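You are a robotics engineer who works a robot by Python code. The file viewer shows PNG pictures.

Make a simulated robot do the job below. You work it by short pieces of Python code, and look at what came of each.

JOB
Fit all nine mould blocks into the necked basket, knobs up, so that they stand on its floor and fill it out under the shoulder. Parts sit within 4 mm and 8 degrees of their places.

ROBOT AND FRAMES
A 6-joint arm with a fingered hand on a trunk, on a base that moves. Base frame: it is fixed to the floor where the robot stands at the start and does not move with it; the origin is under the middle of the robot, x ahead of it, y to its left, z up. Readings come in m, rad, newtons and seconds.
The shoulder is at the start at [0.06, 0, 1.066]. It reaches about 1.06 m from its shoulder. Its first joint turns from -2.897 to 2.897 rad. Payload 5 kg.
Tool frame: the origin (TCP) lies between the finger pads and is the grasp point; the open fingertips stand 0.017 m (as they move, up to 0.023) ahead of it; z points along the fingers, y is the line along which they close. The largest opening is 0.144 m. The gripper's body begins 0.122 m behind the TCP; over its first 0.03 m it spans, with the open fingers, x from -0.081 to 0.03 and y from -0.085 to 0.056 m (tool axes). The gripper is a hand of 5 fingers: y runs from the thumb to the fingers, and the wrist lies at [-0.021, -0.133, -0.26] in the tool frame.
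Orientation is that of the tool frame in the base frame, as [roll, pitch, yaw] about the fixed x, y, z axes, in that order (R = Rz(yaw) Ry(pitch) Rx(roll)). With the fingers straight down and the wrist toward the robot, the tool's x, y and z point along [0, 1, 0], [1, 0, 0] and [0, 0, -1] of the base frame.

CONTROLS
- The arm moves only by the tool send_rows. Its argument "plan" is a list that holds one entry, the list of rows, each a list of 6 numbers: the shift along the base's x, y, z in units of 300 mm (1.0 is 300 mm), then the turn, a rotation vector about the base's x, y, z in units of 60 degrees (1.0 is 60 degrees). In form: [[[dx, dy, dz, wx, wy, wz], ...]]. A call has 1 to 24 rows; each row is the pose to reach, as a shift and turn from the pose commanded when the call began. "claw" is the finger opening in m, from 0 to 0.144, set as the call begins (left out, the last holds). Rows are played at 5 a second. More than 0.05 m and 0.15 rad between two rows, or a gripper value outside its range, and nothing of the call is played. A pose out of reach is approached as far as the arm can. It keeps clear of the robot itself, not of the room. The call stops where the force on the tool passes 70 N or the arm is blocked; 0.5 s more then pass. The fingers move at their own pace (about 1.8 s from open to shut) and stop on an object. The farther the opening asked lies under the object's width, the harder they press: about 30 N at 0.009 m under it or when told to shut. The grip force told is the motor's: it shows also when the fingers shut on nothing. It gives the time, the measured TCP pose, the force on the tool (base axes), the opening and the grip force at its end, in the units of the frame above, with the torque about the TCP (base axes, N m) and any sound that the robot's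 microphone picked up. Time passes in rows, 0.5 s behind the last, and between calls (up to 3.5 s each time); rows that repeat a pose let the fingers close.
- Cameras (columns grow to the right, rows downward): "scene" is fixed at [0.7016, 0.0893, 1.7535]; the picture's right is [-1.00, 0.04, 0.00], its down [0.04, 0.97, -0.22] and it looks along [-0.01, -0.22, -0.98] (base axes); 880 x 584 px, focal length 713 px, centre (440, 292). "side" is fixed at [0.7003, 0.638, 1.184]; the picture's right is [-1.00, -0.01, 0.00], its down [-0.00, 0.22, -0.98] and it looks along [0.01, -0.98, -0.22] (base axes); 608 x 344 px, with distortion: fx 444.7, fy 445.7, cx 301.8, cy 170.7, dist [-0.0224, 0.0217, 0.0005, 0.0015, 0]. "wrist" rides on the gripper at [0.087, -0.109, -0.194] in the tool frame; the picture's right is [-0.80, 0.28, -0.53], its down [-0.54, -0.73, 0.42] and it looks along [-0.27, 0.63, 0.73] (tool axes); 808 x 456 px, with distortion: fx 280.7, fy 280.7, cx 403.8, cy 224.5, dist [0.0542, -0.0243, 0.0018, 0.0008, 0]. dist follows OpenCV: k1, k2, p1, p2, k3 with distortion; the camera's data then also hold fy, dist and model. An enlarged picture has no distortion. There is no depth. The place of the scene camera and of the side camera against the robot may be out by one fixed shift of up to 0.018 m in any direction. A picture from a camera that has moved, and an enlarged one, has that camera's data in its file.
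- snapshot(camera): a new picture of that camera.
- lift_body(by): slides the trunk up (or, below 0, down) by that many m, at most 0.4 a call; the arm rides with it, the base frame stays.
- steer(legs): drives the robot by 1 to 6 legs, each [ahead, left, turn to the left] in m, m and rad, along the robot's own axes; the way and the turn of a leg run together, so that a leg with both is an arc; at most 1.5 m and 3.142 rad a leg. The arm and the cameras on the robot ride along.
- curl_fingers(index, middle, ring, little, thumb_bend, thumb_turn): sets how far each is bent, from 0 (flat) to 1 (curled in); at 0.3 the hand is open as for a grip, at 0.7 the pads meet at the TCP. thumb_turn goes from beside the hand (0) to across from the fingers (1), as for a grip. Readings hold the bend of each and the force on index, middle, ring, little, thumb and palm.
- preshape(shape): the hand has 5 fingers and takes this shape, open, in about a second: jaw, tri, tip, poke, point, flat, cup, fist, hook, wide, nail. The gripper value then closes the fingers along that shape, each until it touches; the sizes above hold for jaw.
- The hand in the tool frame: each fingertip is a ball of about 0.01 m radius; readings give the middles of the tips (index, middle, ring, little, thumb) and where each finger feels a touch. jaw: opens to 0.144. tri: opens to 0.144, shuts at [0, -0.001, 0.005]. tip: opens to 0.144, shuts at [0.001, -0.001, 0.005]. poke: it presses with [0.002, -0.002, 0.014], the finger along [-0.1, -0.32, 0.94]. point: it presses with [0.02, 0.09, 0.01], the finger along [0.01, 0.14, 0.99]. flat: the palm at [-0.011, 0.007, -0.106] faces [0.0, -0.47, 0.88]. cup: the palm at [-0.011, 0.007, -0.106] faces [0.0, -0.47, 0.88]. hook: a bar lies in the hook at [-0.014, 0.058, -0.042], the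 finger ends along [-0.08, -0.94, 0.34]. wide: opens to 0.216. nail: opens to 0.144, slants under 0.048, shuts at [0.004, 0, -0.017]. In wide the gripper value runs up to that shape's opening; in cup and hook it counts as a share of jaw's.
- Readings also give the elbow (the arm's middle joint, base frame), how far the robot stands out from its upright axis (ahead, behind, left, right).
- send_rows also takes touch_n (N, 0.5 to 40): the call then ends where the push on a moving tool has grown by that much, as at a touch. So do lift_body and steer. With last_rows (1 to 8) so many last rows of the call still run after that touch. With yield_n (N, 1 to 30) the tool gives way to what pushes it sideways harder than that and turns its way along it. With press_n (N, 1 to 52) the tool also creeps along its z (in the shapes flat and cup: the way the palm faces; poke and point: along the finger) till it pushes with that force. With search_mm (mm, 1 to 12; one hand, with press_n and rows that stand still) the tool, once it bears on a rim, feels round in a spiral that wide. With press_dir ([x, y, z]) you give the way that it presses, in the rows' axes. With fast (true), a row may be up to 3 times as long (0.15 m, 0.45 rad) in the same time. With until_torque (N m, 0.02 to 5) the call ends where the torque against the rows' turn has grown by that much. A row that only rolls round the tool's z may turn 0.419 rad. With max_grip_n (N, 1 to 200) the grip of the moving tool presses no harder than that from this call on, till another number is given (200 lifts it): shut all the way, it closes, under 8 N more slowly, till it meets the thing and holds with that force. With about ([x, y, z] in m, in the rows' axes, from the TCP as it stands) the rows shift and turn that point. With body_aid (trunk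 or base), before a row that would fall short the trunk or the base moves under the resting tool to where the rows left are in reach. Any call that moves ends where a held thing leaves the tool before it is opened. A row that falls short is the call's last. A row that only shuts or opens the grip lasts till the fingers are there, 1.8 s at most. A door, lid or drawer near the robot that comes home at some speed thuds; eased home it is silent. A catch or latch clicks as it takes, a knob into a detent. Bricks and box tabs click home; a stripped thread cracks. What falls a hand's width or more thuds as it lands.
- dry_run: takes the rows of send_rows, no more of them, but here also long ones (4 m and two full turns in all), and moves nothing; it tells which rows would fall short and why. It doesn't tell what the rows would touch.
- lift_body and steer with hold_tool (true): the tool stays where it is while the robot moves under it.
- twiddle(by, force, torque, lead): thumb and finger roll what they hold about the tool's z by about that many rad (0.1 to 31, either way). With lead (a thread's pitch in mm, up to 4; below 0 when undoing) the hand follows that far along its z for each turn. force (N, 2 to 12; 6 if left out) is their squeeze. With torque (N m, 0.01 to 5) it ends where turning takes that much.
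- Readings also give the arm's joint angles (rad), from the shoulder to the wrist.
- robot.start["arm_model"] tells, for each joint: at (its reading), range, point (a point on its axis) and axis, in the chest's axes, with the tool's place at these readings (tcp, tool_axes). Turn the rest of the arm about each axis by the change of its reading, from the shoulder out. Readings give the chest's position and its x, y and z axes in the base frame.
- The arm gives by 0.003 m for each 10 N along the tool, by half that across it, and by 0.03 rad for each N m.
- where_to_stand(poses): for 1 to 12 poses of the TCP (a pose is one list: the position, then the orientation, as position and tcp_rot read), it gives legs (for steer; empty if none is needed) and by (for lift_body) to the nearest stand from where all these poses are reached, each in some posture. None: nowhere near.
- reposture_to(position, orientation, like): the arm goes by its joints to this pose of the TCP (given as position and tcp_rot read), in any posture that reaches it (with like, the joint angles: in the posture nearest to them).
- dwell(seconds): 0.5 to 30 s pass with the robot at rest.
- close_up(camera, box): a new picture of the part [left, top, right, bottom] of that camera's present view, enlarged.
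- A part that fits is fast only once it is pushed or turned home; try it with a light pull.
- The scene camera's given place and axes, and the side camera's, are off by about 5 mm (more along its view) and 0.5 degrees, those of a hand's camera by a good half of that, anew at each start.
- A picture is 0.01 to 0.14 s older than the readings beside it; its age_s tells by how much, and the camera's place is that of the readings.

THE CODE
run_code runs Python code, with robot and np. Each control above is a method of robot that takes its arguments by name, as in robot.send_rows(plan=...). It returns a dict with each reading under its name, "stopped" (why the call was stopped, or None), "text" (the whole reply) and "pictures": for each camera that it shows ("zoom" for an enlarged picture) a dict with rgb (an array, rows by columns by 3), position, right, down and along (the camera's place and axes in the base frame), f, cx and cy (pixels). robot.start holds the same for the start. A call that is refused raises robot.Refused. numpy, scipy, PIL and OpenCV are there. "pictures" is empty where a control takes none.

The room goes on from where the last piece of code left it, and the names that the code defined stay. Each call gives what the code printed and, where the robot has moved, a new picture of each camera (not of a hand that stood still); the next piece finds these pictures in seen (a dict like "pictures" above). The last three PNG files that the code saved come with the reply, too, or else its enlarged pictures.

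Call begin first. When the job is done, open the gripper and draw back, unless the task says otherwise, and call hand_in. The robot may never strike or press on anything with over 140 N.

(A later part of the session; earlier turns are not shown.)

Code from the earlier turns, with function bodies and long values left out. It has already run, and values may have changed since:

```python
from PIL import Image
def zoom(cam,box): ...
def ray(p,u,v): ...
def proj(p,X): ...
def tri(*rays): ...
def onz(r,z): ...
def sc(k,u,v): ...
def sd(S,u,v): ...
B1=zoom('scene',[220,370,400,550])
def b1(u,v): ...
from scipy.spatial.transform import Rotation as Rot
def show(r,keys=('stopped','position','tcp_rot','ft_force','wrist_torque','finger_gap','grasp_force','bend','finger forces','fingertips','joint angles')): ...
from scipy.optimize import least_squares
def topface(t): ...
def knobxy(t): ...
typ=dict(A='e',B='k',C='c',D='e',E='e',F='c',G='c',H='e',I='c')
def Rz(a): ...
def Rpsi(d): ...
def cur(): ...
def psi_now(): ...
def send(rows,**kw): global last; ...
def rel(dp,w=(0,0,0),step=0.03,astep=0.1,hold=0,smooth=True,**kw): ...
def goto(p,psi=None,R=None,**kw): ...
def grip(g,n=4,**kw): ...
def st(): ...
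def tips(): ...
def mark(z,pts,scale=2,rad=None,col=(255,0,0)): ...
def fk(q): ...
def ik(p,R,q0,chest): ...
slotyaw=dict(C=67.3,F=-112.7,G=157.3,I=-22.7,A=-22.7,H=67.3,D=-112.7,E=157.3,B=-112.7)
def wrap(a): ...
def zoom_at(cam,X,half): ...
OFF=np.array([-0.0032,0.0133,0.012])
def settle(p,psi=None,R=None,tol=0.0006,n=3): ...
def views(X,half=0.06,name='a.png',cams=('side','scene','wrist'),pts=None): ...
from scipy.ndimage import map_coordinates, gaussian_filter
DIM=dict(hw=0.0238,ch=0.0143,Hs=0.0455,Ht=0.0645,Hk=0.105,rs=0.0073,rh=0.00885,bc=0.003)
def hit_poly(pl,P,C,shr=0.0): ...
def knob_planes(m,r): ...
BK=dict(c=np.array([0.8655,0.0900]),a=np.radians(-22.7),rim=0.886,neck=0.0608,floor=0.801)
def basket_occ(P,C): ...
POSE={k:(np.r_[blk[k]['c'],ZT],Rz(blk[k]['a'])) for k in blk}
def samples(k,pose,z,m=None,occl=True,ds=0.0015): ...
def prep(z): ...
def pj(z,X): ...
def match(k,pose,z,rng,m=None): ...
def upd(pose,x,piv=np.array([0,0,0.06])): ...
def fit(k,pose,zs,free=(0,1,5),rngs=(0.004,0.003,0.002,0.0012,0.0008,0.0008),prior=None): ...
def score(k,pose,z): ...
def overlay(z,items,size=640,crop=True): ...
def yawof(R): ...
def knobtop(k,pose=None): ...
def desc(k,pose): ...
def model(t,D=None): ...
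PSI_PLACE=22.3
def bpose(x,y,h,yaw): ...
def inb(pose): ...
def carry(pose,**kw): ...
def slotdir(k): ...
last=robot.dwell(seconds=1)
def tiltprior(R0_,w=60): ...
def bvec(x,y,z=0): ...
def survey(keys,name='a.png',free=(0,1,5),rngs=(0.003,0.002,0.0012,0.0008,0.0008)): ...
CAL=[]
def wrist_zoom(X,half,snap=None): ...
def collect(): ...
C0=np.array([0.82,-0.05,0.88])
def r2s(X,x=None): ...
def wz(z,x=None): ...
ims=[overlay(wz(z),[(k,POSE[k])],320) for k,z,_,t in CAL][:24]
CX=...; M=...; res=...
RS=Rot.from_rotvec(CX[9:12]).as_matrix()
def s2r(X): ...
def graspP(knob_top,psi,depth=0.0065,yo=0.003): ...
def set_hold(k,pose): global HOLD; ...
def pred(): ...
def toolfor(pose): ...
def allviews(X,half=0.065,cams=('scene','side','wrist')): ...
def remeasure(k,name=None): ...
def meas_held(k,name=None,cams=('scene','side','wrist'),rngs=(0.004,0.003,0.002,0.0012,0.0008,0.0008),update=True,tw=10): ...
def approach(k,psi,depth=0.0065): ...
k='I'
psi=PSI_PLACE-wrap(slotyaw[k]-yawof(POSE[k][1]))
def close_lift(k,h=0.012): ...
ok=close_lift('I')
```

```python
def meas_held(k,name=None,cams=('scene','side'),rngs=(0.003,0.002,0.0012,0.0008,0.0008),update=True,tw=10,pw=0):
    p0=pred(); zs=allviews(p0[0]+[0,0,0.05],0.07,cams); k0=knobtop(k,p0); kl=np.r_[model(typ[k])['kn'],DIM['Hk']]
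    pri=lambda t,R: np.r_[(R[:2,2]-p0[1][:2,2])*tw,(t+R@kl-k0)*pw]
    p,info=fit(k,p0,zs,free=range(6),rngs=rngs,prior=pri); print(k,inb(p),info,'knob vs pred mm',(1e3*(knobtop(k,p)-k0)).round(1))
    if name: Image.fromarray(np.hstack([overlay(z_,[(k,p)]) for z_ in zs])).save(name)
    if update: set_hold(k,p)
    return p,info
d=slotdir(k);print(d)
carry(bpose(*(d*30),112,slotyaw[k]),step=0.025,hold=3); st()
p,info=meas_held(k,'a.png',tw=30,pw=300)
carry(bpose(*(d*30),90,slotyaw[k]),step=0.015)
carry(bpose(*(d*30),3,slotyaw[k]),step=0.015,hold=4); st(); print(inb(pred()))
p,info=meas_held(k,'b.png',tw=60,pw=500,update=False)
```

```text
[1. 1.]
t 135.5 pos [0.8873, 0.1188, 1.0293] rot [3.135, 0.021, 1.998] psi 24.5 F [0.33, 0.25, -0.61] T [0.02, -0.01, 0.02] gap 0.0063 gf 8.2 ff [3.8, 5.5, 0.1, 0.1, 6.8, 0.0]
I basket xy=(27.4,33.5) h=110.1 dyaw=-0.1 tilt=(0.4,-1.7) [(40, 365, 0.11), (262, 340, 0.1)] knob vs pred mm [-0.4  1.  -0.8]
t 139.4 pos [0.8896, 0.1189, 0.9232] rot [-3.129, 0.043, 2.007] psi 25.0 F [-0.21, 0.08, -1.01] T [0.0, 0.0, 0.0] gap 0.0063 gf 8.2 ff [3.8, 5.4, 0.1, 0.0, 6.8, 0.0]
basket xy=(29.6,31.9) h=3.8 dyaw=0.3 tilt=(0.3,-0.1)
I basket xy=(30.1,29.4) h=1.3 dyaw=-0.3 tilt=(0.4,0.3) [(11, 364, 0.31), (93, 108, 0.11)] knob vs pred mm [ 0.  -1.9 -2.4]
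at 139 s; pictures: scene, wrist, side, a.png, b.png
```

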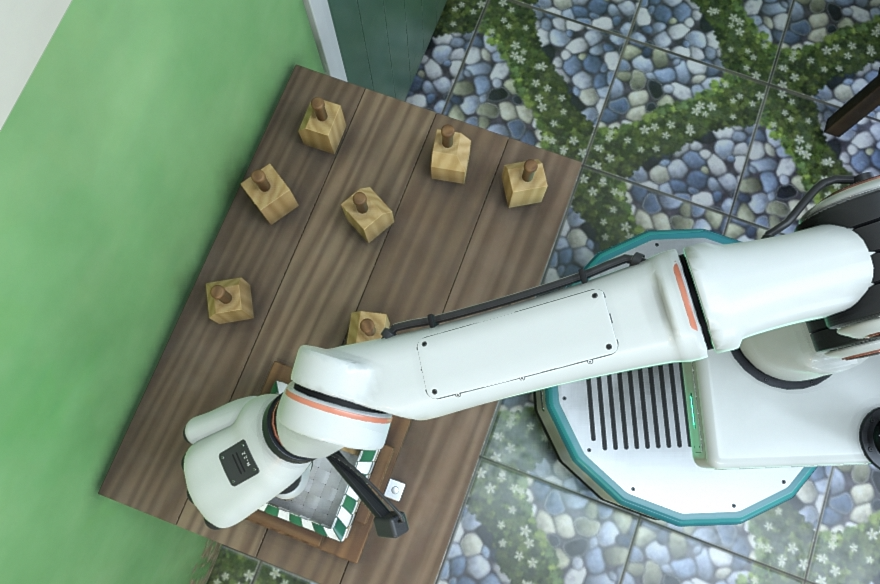

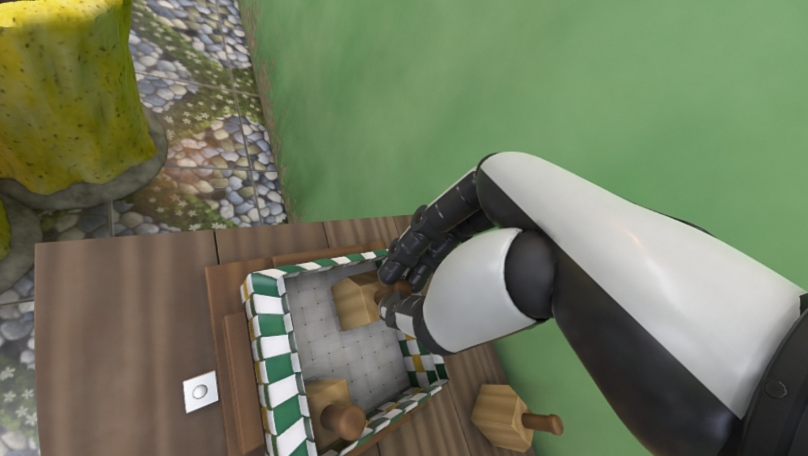

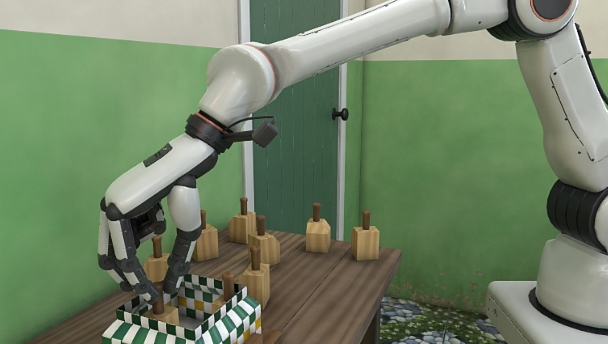

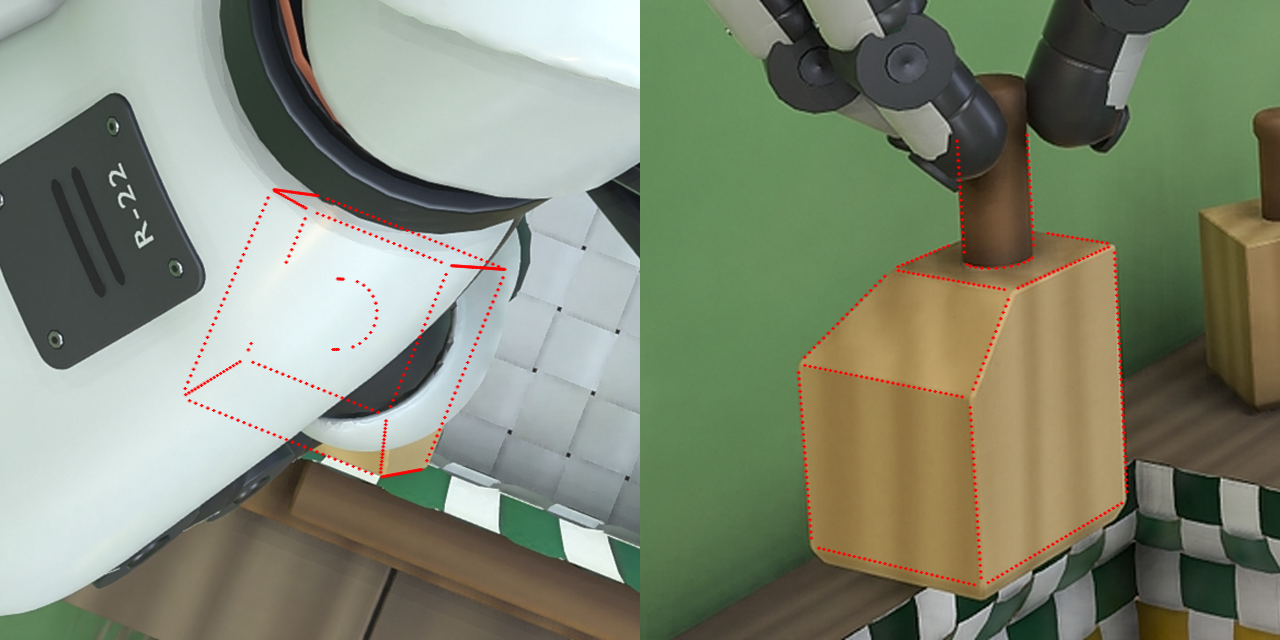

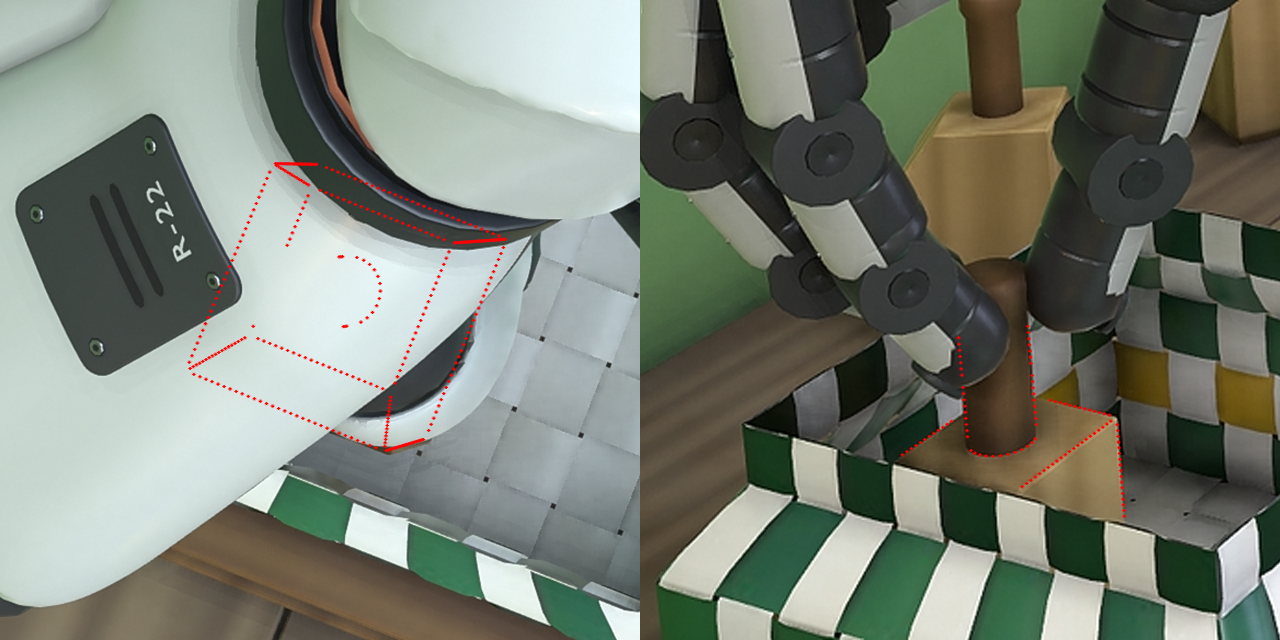

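```python
def fz(): return last['mean force'][2]
def setdown(maxn=6):
    for i in range(maxn):
        if fz()>-0.35: break
        rel([0,0,-0.0008],hold=4); st()
def release_up(g=0.02):
    grip(g,6); st()
    rel([0,0,0.035],step=0.008); rel([0,0,0.05],step=0.03)
rel(bvec(*(d*17),0),step=0.005,hold=3,touch_n=4); st()
rel(bvec(*(d*2.5)),hold=4); st()
rel(bvec(*(d*2.2)),hold=4); st()
setdown()
release_up()
goto([0.80,-0.12,1.0],30,hold=2)
POSE[k]=bpose(*(d*50),0,slotyaw[k])
zs=survey('GI',free=(0,1,5))
```

```text
t 141.8 pos [0.912, 0.1285, 0.924] rot [-3.129, 0.043, 2.007] psi 25.0 F [0.37, -0.21, -0.52] T [0.0, -0.02, -0.01] gap 0.0063 gf 7.7 ff [4.1, 6.3, 0.1, 0.0, 7.2, 0.1]
t 142.9 pos [0.9154, 0.1284, 0.9235] rot [-3.129, 0.043, 2.007] psi 25.0 F [0.07, -0.02, -1.17] T [-0.01, 0.03, 0.0] gap 0.0063 gf 8.3 ff [4.1, 5.9, 0.0, 0.0, 7.4, 0.0]
t 144.7 pos [0.918, 0.1309, 0.924] rot [-3.128, 0.044, 2.007] psi 25.0 F [-0.94, -0.26, -1.34] T [0.03, 0.06, 0.0] gap 0.0063 gf 8.4 ff [3.6, 5.0, 0.1, 0.0, 7.8, 0.0]
t 145.8 pos [0.918, 0.1305, 0.9238] rot [-3.129, 0.044, 2.006] psi 24.9 F [-1.44, -0.44, -0.87] T [-0.02, 0.03, 0.01] gap 0.0069 gf 7.4 ff [3.8, 5.6, 0.0, 0.1, 7.6, 0.0]
t 146.9 pos [0.9193, 0.1293, 0.9219] rot [-3.128, 0.044, 2.008] psi 25.0 F [-2.52, -0.57, 0.31] T [0.0, 0.05, 0.02] gap 0.0069 gf 7.9 ff [3.7, 5.1, 0.0, 0.0, 8.4, 0.1]
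t 149.1 pos [0.9192, 0.1301, 0.9215] rot [-3.129, 0.044, 2.007] psi 25.0 F [-0.55, -0.03, 0.42] T [0.01, 0.0, -0.02] gap 0.0213 gf 0.1 ff [0.0, 0.1, 0.1, 0.1, 0.0, 0.0]
G basket xy=(-48.3,-48.6) h=0.1 dyaw=0.1 tilt=(0.0,0.0) [(71, 78, 0.06), (49, 71, 0.33)]
I basket xy=(51.3,49.1) h=0.0 dyaw=0.3 tilt=(0.0,0.0) [(118, 188, 0.23), (41, 54, 0.29)]
at 156 s; pictures: scene, wrist, side, a.png
```

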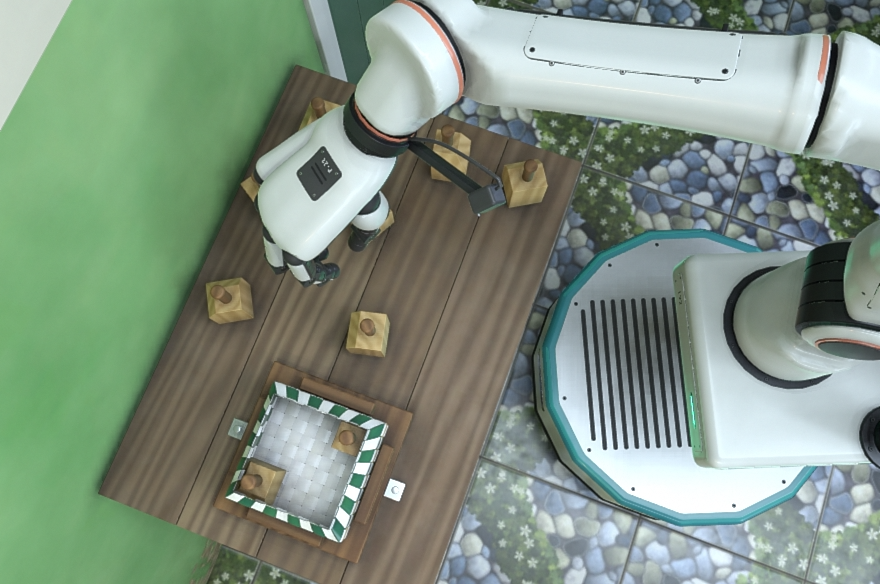

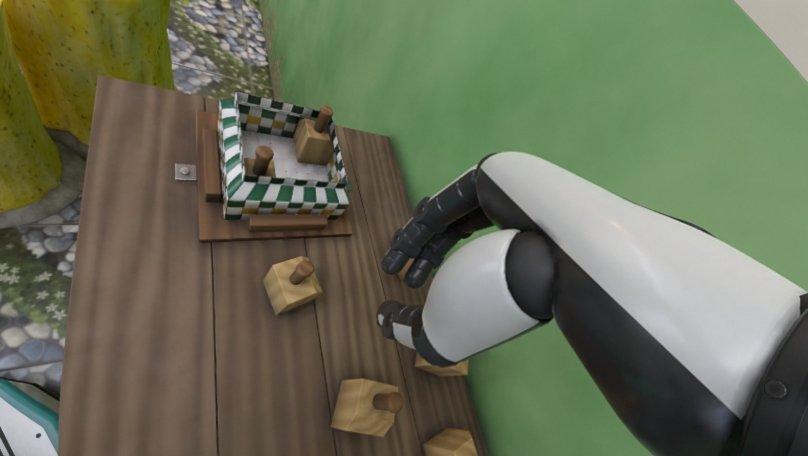

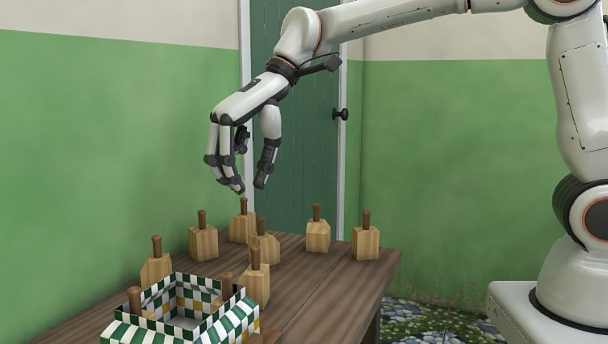

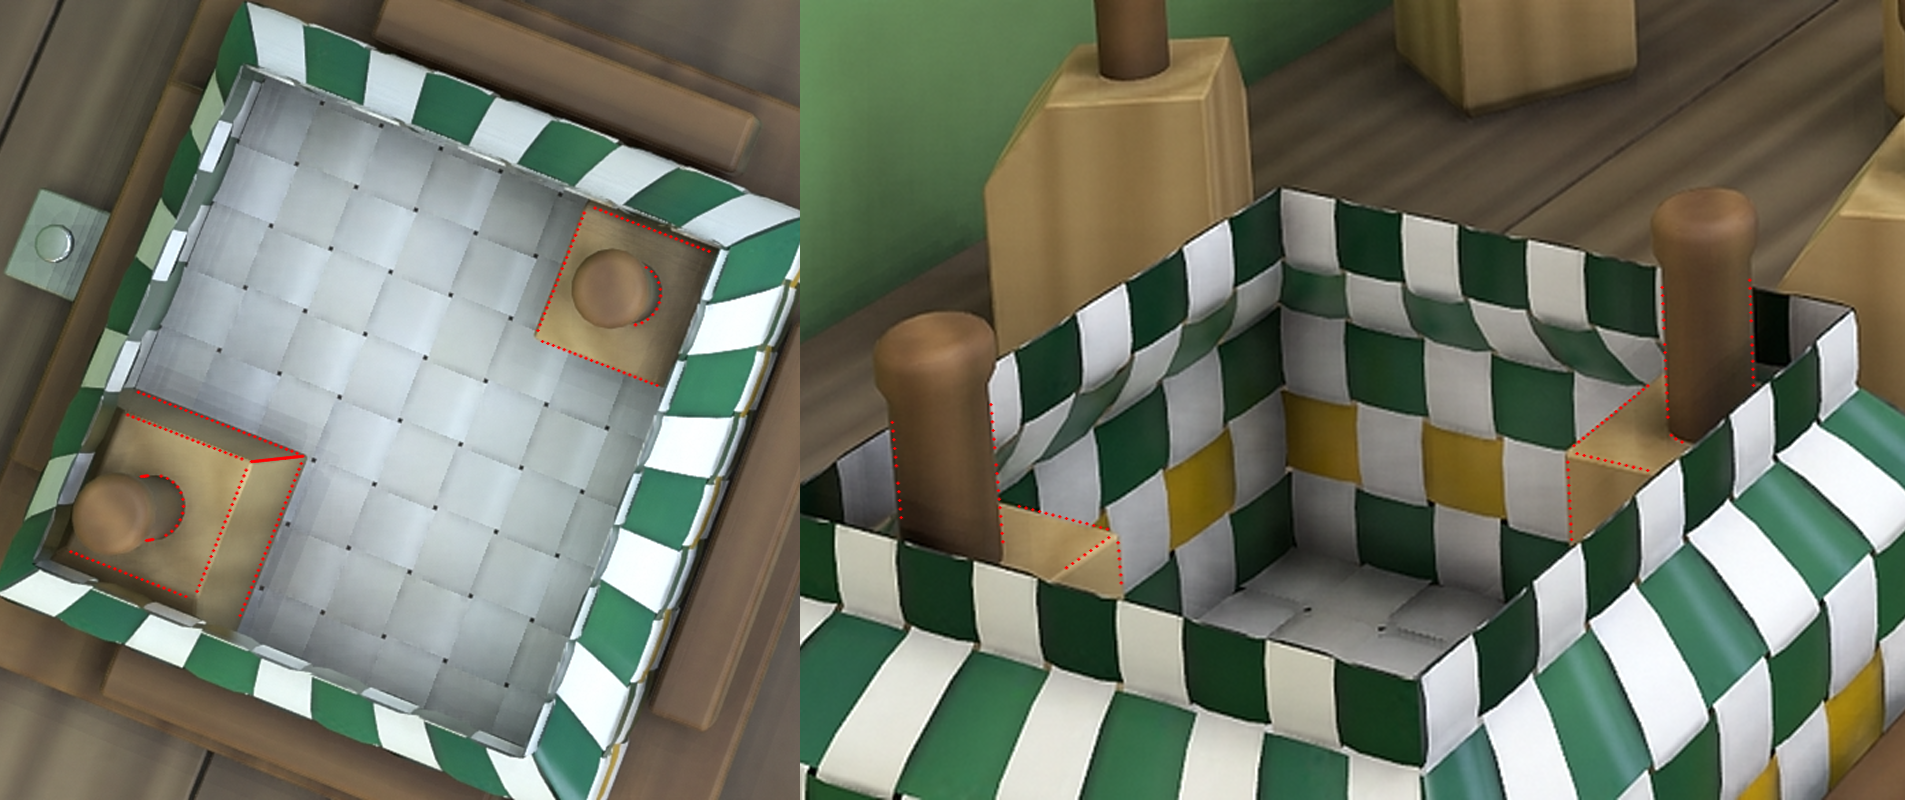

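```python
BK0=dict(c=np.array([0.8651,0.0899]),a=np.radians(-22.7))
def ring_pts():
    g=np.arange(-0.074,0.0741,0.0004); X,Y=np.meshgrid(g,g); m=np.maximum(abs(X),abs(Y)); ok=(m>0.0635)&(m<0.0735)
    Z=0.871-(m-0.061)/0.0143*0.0183
    return np.c_[X[ok],Y[ok],Z[ok]]
RP=ring_pts()
def gray(z,s): return gaussian_filter(z['rgb'][...,0].astype(float),s)
def samp(im,z,c,a):
    uv=pj(z,RP@Rz(a).T+np.r_[c,0]); return map_coordinates(im,[uv[:,1],uv[:,0]],order=1,mode='nearest')
def track_basket(z=None):
    z=z or zoom('scene',[220,370,400,550]); x=np.r_[BK['c'],BK['a']]
    for s in (5,2):
        ref=samp(gray(B1,s*B1['f']/z['f']),B1,BK0['c'],BK0['a']); im=gray(z,s)
        def res(y):
            v=samp(im,z,y[:2],y[2]); return (v*np.median(ref)/np.median(v)*0+v*ref.mean()/v.mean()-ref)/15
        sol=least_squares(res,x,x_scale=[1e-3,1e-3,.02],loss='cauchy',diff_step=[1e-4,1e-3,2e-3]); x=sol.x
    BK['c']=x[:2];BK['a']=x[2]
    print('basket shift mm',((x[:2]-BK0['c'])@Rz(BK0['a'])[:2,:2]*1e3).round(1),'yaw %.2f'%np.degrees(x[2]),'res %.2f'%np.median(abs(sol.fun)))
def survey(keys,name='a.png',free=(0,1,5),rngs=(0.003,0.002,0.0012,0.0008,0.0008)):
    track_basket()
    X=np.r_[BK['c'],0.865]; zs=[zoom_at('scene',X,0.095),zoom_at('side',X,0.065)]
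    for k in keys:
        p,info=fit(k,POSE[k],zs,free=free,rngs=rngs); POSE[k]=p; print(k,inb(p),info)
    Image.fromarray(np.hstack([overlay(zs[0],[(k,POSE[k]) for k in keys],800),overlay(zs[1],[(k,POSE[k]) for k in keys],800,False)[:,150:-150]])).save(name)
    return zs
zs=survey('GI',free=(0,1,2,5))
p,info=fit('I',POSE['I'],zs,free=range(6));print(inb(p),info)
zz=zoom_at('scene',POSE['I'][0]+[0,0,0.05],0.05); Image.fromarray(overlay(zz,[('I',POSE['I'])],900)).save('a.png')
```

```text
basket shift mm [0.8 0.8] yaw -22.70 res 0.15
G basket xy=(-49.0,-49.4) h=0.0 dyaw=-0.4 tilt=(0.0,0.0) [(52, 56, 0.07), (46, 69, 0.23)]
I basket xy=(50.1,48.3) h=-0.5 dyaw=0.6 tilt=(0.0,0.0) [(125, 190, 0.27), (27, 57, 0.41)]
basket xy=(49.6,47.4) h=-0.8 dyaw=-0.1 tilt=(0.7,0.6) [(136, 189, 0.16), (44, 56, 0.16)]
at 156 s; pictures: a.png
```

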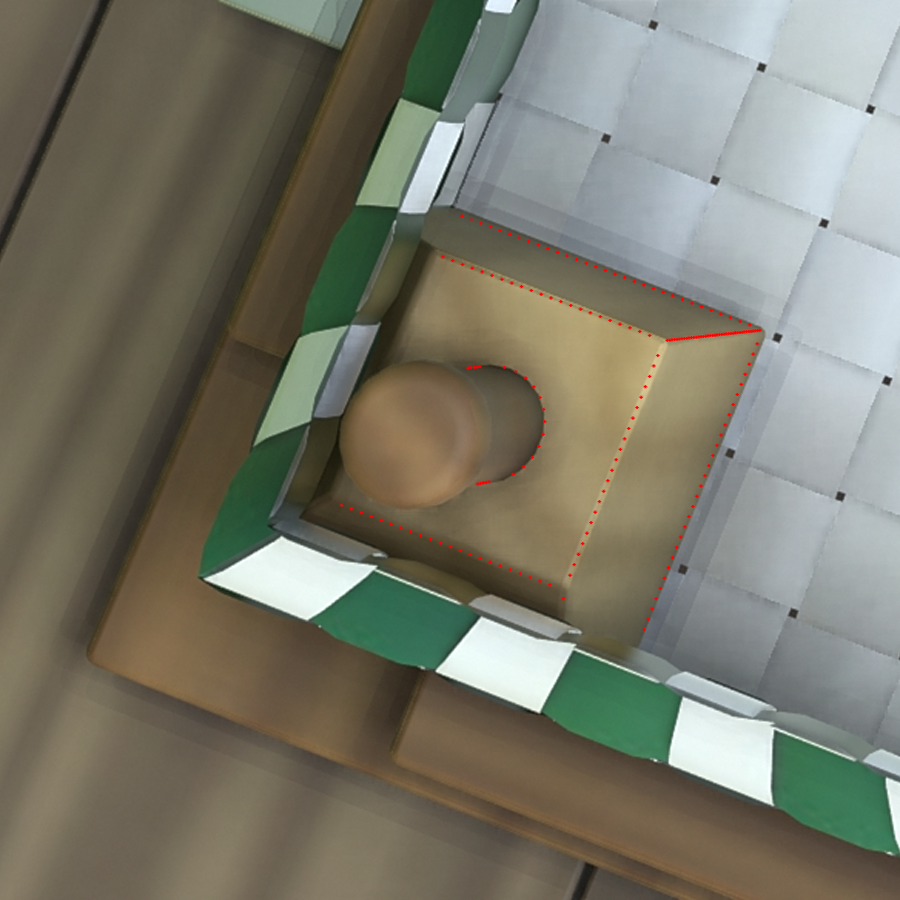

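```python
POSE['I']=(np.r_[POSE['I'][0][:2],BK['floor']],POSE['I'][1])
def fetch(k,psi=None):
    psi=PSI_PLACE-wrap(slotyaw[k]-yawof(POSE[k][1])) if psi is None else psi; print('psi',psi)
    tg=approach(k,psi)
    if tg is None: return False
    p,info=remeasure(k)
    if np.linalg.norm(p[0]-POSE[k][0])>0.0015 or sum(i[0] for i in info)<200: print('CHECK 2'); return False
    if not close_lift(k): print('no grip'); return False
    rel([0,0,0.12],step=0.025)
    goto([0.86,-0.07,1.04],PSI_PLACE,step=0.025,astep=0.08,hold=3); st()
    p,info=meas_held(k,'a.png',rngs=(0.005,0.004,0.003,0.002,0.0012,0.0008,0.0008))
    return True
k='C'; ok=fetch(k)
```

```text
psi 32.600086158761016
C t=[ 0.6706 -0.3145  0.7886] yaw=77.9 tilt=(0.0,0.0) knob=[ 0.6755 -0.3221  0.8936] [(251, 363, 0.22), (333, 377, 0.14), (205, 307, 0.29)] moved mm 0.1
t 163.0 pos [0.6699, -0.3109, 0.9035] rot [-3.137, 0.003, 2.143] psi 32.8 F [-0.46, -0.11, 0.09] T [0.0, 0.0, 0.01] gap 0.0334 gf 0.1 ff [0.1, 0.0, 0.0, 0.1, 0.1, 0.0]
target [ 0.6717 -0.3103  0.9051]
C t=[ 0.6706 -0.3134  0.7886] yaw=77.7 tilt=(0.0,0.0) knob=[ 0.6755 -0.321   0.8936] [(190, 363, 0.2), (287, 377, 0.18), (142, 307, 0.34)] moved mm 1.1
t 166.2 pos [0.6699, -0.3109, 0.9035] rot [-3.137, 0.003, 2.143] psi 32.8 F [0.07, 0.17, 0.14] T [0.02, -0.02, -0.01] gap 0.0084 gf 8.3 ff [3.2, 4.4, 0.0, 0.0, 6.9, 0.1]
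[[0.007, 0.0063, 0.0039], [-0.0071, 0.0063, 0.0038], None, None, [0.0003, -0.0082, 0.0049]]
C basket xy=(-22.0,-449.8) h=-15.0 dyaw=7.6 tilt=(-1.0,-1.8) [(244, 365, 0.21), (300, 377, 0.17)] knob vs pred mm [-1.5 -4.3  1.1]
t 167.7 pos [0.6714, -0.3117, 0.9185] rot [-3.137, 0.003, 2.143] psi 32.8 F [-0.48, 0.07, -0.95] T [-0.01, 0.03, 0.0] gap 0.0084 gf 7.6 ff [3.2, 4.3, 0.0, 0.1, 6.8, 0.1]
t 174.8 pos [0.8601, -0.0713, 1.039] rot [3.134, 0.004, 1.958] psi 22.2 F [0.24, -0.07, -0.94] T [-0.06, -0.02, -0.03] gap 0.0067 gf 7.5 ff [3.1, 4.6, 0.0, 0.1, 6.7, 0.0]
C basket xy=(69.5,-151.8) h=120.9 dyaw=-2.2 tilt=(-5.2,-2.9) [(210, 352, 0.2), (276, 374, 0.16)] knob vs pred mm [-0.7  2.5 -0.7]
at 175 s; pictures: scene, wrist, side, a.png
```

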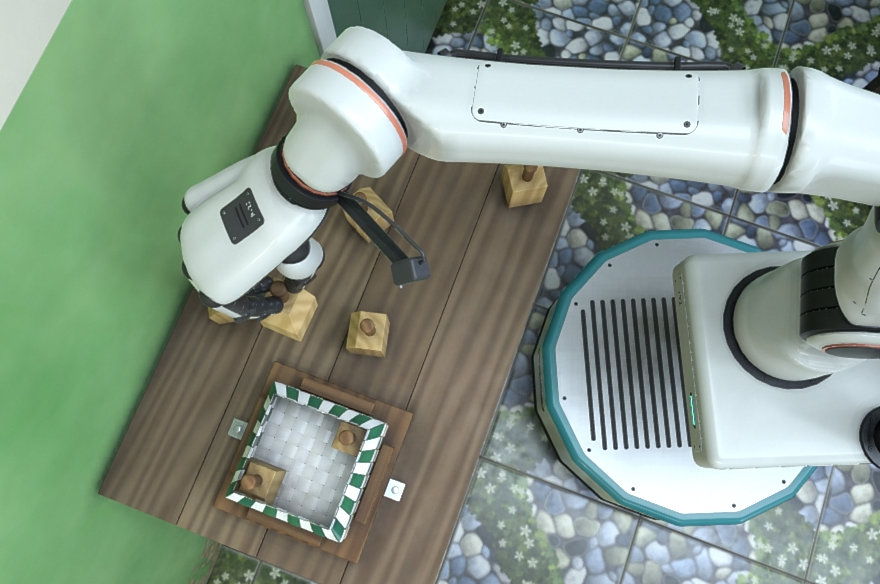

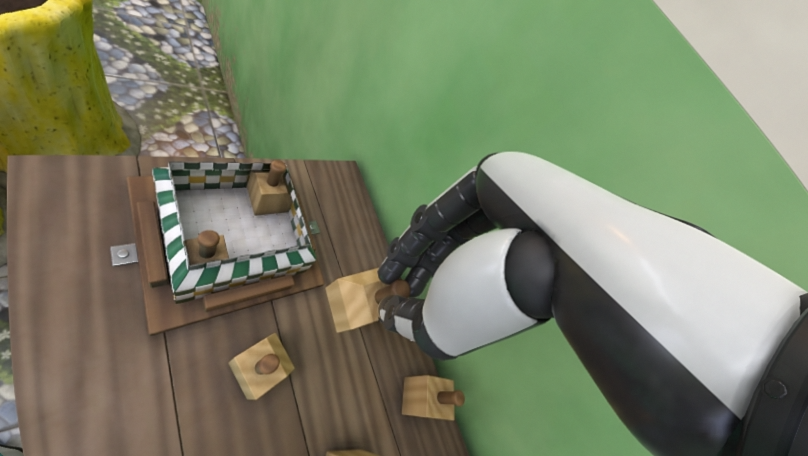

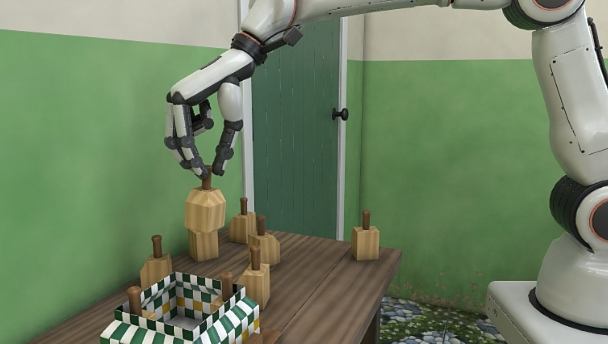

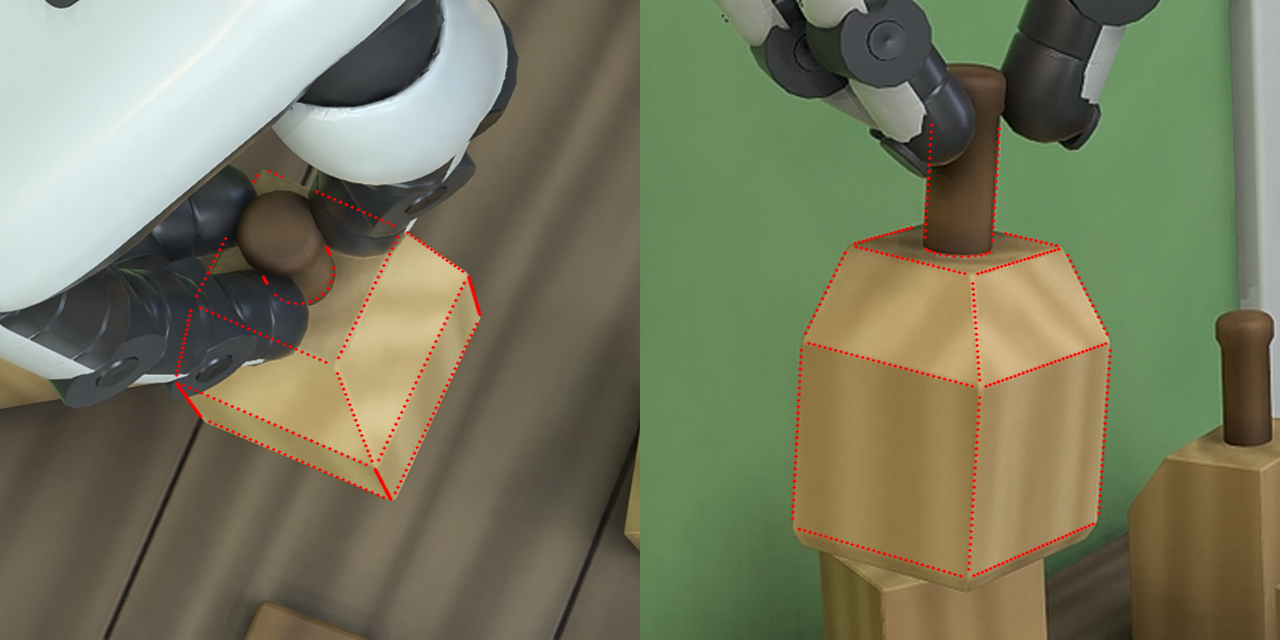

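```python
def lean(yaw,dx,dy):
    """block orientation: heading yaw, top leaning by (dx,dy) degrees in basket axes"""
    v=Rz(BK['a'])@np.radians([-dy,dx,0]); return Rot.from_rotvec(v).as_matrix()@Rz(np.radians(yaw))
d=slotdir(k); Rwant=lean(slotyaw[k],*(-1.0*d))
for i in range(2):
    carry((pred()[0]*[1,1,0]+[0,0,0.926],Rwant),astep=0.04,hold=3); st()
    p,info=meas_held(k,'a.png')
def knob_in_tool(k,pose):
    zs=allviews(pose[0]+[0,0,0.05],0.065,('wrist',))
    p,info=fit(k,pose,zs,free=(0,1),rngs=(0.004,0.003,0.002,0.0012,0.0008))
    P,R=cur(); X=p[0]+p[1]@np.r_[model(typ[k])['kn'],DIM['Hk']-0.0065]
    return R.T@(s2r(X)-P),info,zs,p
kt,info,zs,pw=knob_in_tool(k,p); print(kt,info,last['touch'])
Image.fromarray(overlay(zs[0],[(k,pw)])).save('b.png')
```

```text
t 176.5 pos [0.8729, -0.0718, 1.0408] rot [-3.044, -0.052, 1.997] psi 24.7 F [-0.35, 0.27, -0.78] T [-0.01, 0.02, 0.0] gap 0.0067 gf 8.3 ff [3.3, 4.5, 0.0, 0.0, 6.5, 0.1]
C basket xy=(70.1,-151.6) h=121.0 dyaw=0.1 tilt=(0.5,-1.0) [(211, 358, 0.21), (263, 373, 0.21)] knob vs pred mm [-1.3 -0.3 -1.3]
t 177.4 pos [0.8737, -0.0738, 1.0388] rot [-3.037, -0.055, 1.997] psi 24.8 F [-0.14, 0.15, -0.77] T [-0.04, -0.01, -0.01] gap 0.0071 gf 7.8 ff [4.7, 5.1, 0.0, 0.1, 7.4, 0.0]
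C basket xy=(70.5,-151.5) h=121.3 dyaw=-0.6 tilt=(0.9,-1.4) [(209, 360, 0.22), (267, 374, 0.21)] knob vs pred mm [-0.1  1.   2.2]
[0.0002 0.0011 0.0022] [(162, 304, 0.23)] [[0.0059, 0.006, 0.004], [-0.0069, 0.0058, 0.0044], None, None, [-0.0005, -0.009, 0.0047]]
at 177 s; pictures: scene, wrist, side, a.png, b.png
```

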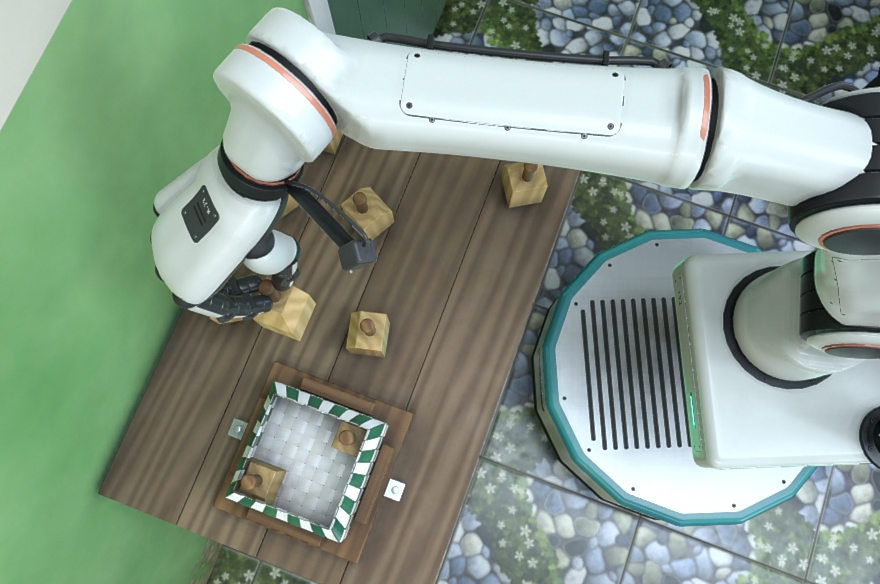

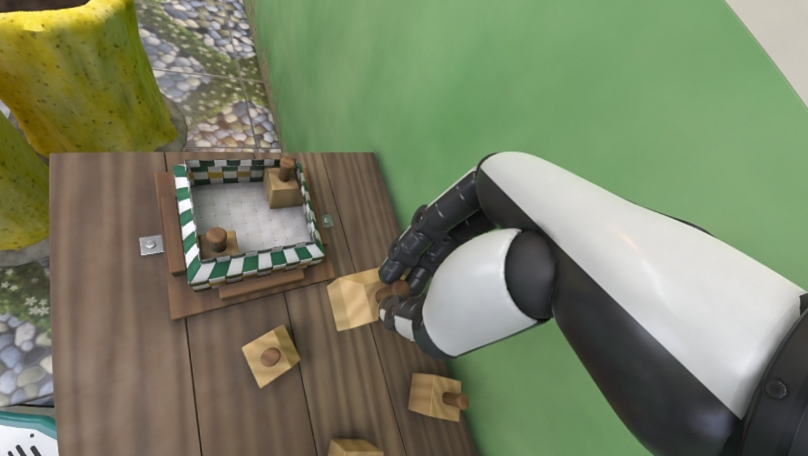

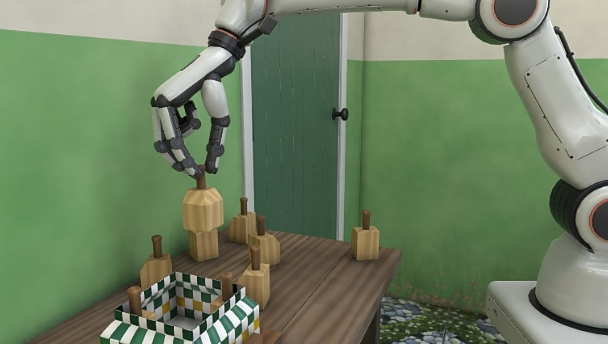

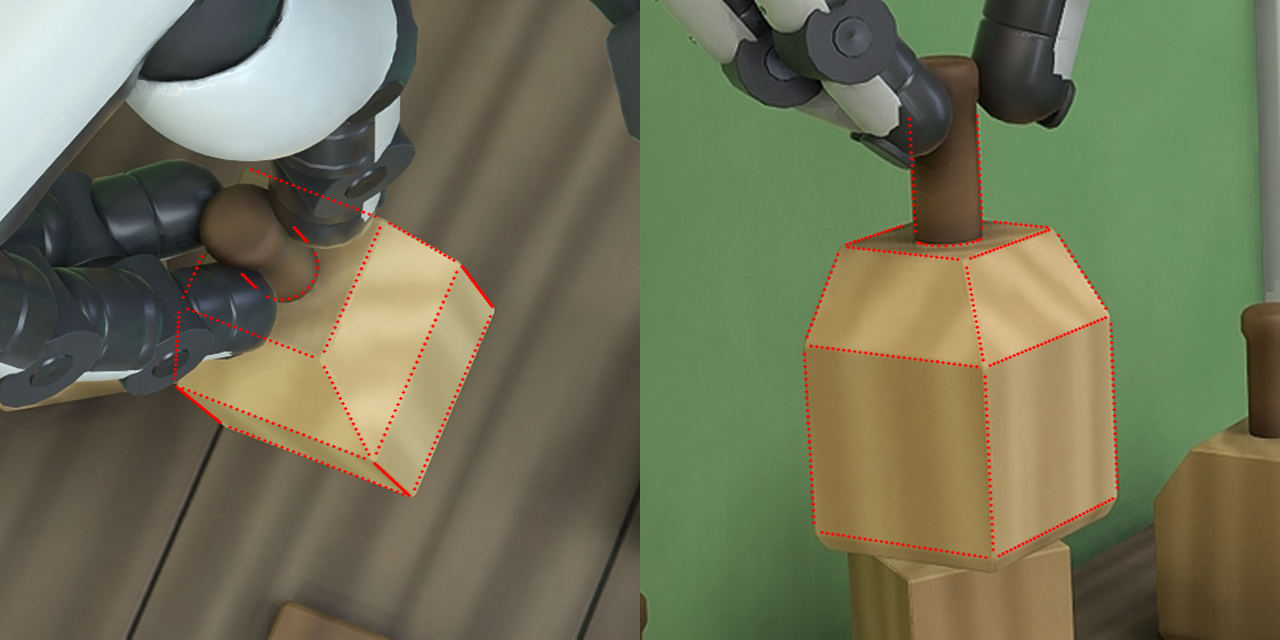

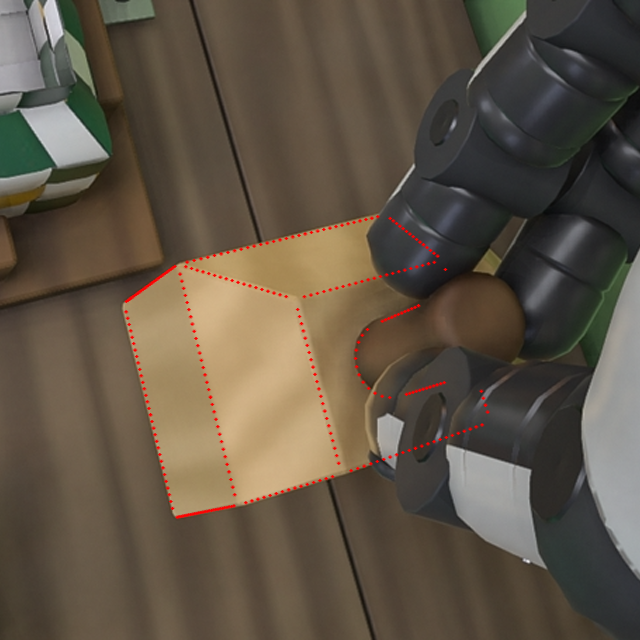

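```python
def meas():
    return np.array(last['position']),Rot.from_euler('xyz',last['tcp_rot']).as_matrix()
CP,CR=meas(); LOG=[]
def cur(): return CP.copy(),CR.copy()
def send(rows,**kw):
    global last,CP,CR
    last=robot.send_rows(plan=[[list(map(float,x)) for x in rows]],**kw)
    if last['stopped']: print('STOPPED:',last['stopped']); CP,CR=meas()
    else:
        x=np.array(rows[-1],float); CP=CP+x[:3]*0.3; CR=Rot.from_rotvec(x[3:]*np.pi/3).as_matrix()@CR
        mp,mR=meas(); e=mp-CP; er=Rot.from_matrix(mR@CR.T).as_rotvec(); LOG.append(np.r_[e,er])
        if np.linalg.norm(e)>0.005: print('pose error',e)
    return last
def resync(n=6):
    """take the mean of the last reading errors out of the tracked command"""
    global CP,CR
    e=np.mean(LOG[-n:],0); CP=CP+e[:3]; CR=Rot.from_rotvec(e[3:]).as_matrix()@CR
    for i in range(len(LOG)): LOG[i]=LOG[i]-e
def st():
    print('t',last['clock'],'cmd',CP,'err',(1e3*(meas()[0]-CP)).round(1),'psi %.1f'%psi_now(),'Fb',(np.array(last.get('mean force',last['ft_force']))@Rz(BK['a'])).round(2),'gap',last['finger_gap'],'gf',last['grasp_force'],'ff',[last['finger forces'][i] for i in (0,1,4)])
def knob_in_tool(k,pose):
    zs=allviews(pose[0]+[0,0,0.05],0.065,('wrist',))
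    p,info=fit(k,pose,zs,free=(0,1),rngs=(0.004,0.003,0.002,0.0012,0.0008))
    P,R=meas(); X=p[0]+p[1]@np.r_[model(typ[k])['kn'],DIM['Hk']-0.0065]
    return R.T@(s2r(X)-P),info,zs,p
def bp(x,y,h,R): return bpose(x,y,h,0)[0],R
carry(bp(*(d*30),112,Rwant),step=0.025,hold=3); st()
p,info=meas_held(k,'a.png',tw=30,pw=300)
carry(bp(*(d*30),90,Rwant),step=0.015); st()
carry(bp(*(d*30),4,Rwant),step=0.015,hold=4); st(); print(inb(pred()))
p,info=meas_held(k,'b.png',tw=60,pw=500,update=False)
```

```text
t 180.7 cmd [0.8506 0.1328 1.0288] err [-0.7  2.9  1.6] psi 25.3 Fb [-0.41  0.35 -0.81] gap 0.0072 gf 8.1 ff [4.9, 5.2, 7.4]
C basket xy=(-31.3,31.7) h=112.1 dyaw=-0.8 tilt=(0.7,-1.3) [(102, 366, 0.2), (276, 373, 0.12)] knob vs pred mm [-1.3  1.6  0.1]
t 182.0 cmd [0.8519 0.1311 1.0068] err [-0.   2.8  1.2] psi 26.1 Fb [-0.25  0.33 -0.4 ] gap 0.0072 gf 7.7 ff [4.8, 5.2, 7.4]
t 184.7 cmd [0.8519 0.1308 0.9208] err [-1.   1.8  1. ] psi 26.1 Fb [-0.08  0.06 -1.14] gap 0.0072 gf 7.6 ff [4.9, 5.2, 7.4]
basket xy=(-30.0,30.0) h=4.0 dyaw=-0.0 tilt=(1.0,-1.0)
C basket xy=(-28.8,29.3) h=2.8 dyaw=0.2 tilt=(0.5,-0.6) [(75, 318, 0.17), (73, 118, 0.18)] knob vs pred mm [ 0.3 -0.  -1. ]
at 185 s; pictures: scene, wrist, side, a.png, b.png
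```

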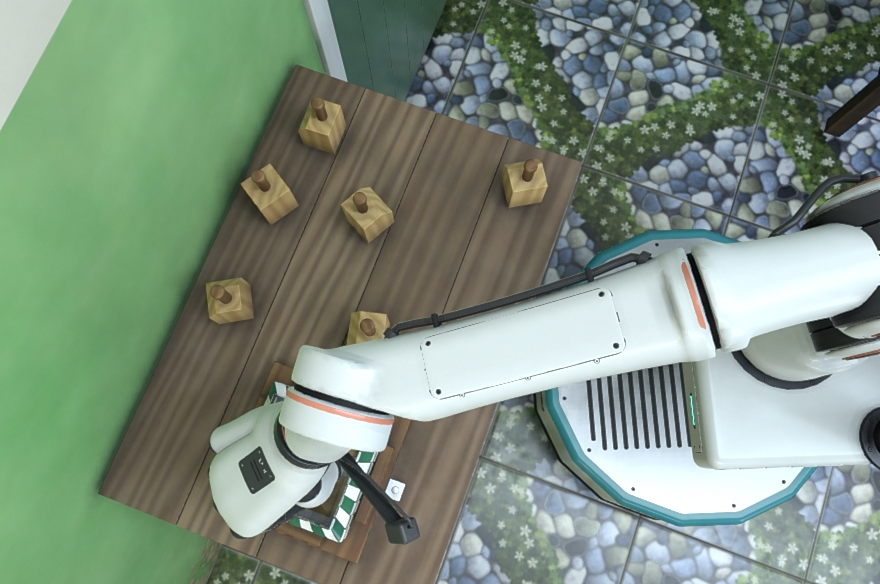

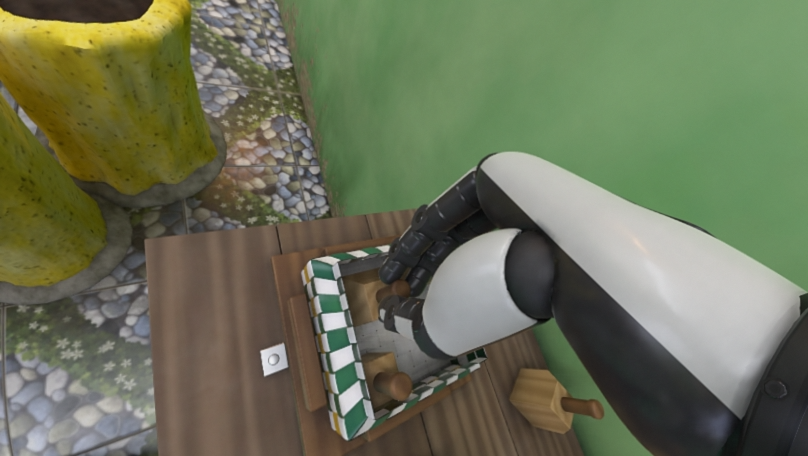

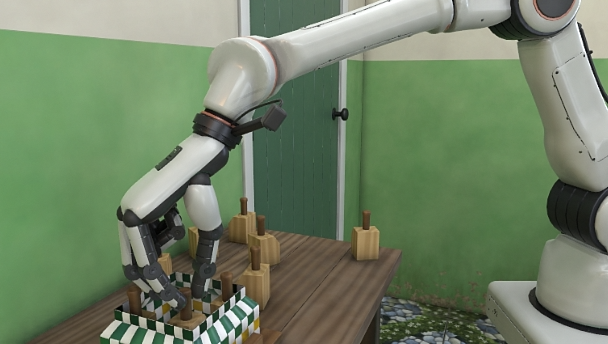

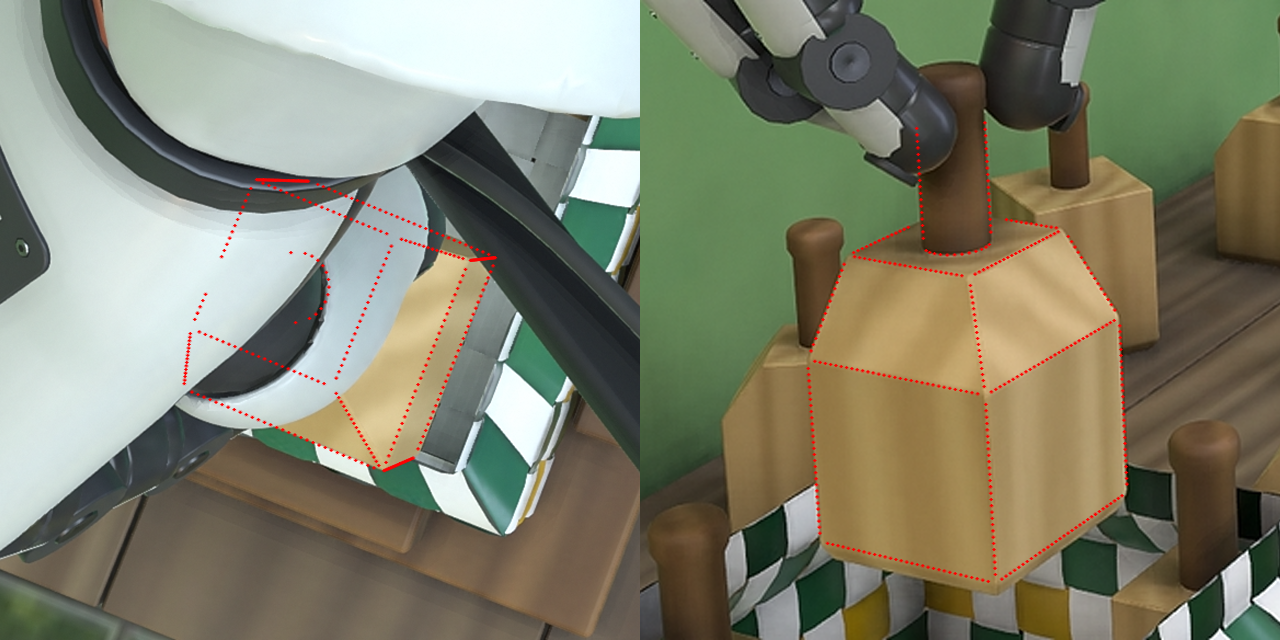

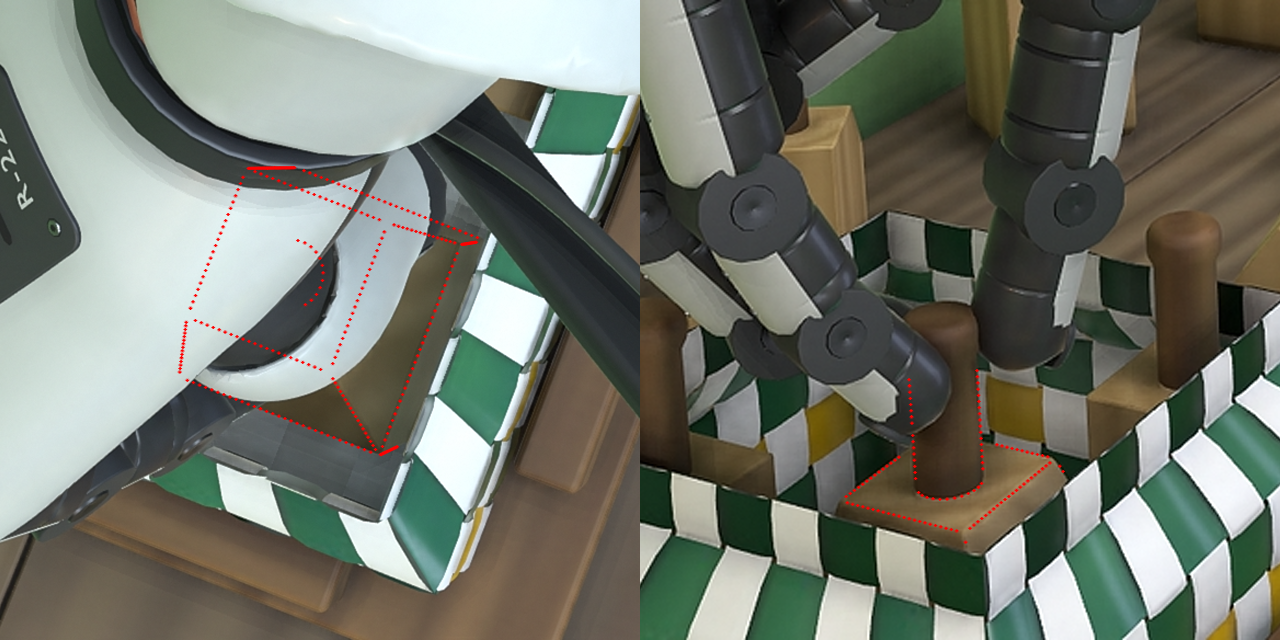

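```python
set_hold(k,p)
def fb(): return np.array(last['mean force'])@Rz(BK['a'])
def seat(d,maxn=4,f=0.6,s=1.0):
    for i in range(maxn):
        need=(fb()[:2]*-d<f)&(d!=0)
        if not need.any(): break
        rel(bvec(*(d*need*s)),hold=5); st()
carry(bp(*(d*48),1.6,Rwant),step=0.005,hold=4,touch_n=4); st()
carry(bp(*(d*49.5),1.6,Rwant),hold=5); st()
seat(d); print(inb(pred()))
zs=views(pred()[0]+[0,0,0.07],0.07,'b.png')
```

```text
t 187.5 cmd [0.8418 0.1544 0.9193] err [-0.6  4.2  2. ] psi 26.0 Fb [ 0.08  0.02 -0.93] gap 0.0066 gf 7.7 ff [4.1, 5.6, 7.0]
t 188.8 cmd [0.841  0.1564 0.9193] err [-0.7  3.4  1.4] psi 26.0 Fb [ 0.08 -0.16 -0.96] gap 0.0066 gf 7.7 ff [4.0, 5.6, 7.0]
t 190.1 cmd [0.8405 0.1577 0.9193] err [-1.5  2.6  0.2] psi 26.0 Fb [-0.01  0.33 -1.08] gap 0.0066 gf 7.8 ff [3.9, 5.4, 6.8]
t 191.4 cmd [0.8399 0.159  0.9193] err [-1.1  3.4 -0.2] psi 26.0 Fb [ 0.02  0.51 -0.65] gap 0.0066 gf 8.3 ff [3.9, 5.6, 6.8]
t 192.7 cmd [0.8394 0.1603 0.9193] err [-0.2  1.6  0.8] psi 26.0 Fb [ 0.66 -0.16 -1.3 ] gap 0.0072 gf 8.1 ff [4.2, 5.6, 6.9]
t 194.0 cmd [0.8398 0.1612 0.9193] err [-0.6  1.2  1. ] psi 26.0 Fb [ 0.84 -1.1  -1.9 ] gap 0.0072 gf 7.8 ff [3.8, 5.8, 7.1]
basket xy=(-52.5,53.5) h=1.6 dyaw=-0.0 tilt=(1.0,-1.0)
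at 194 s; pictures: scene, wrist, side, b.png
```

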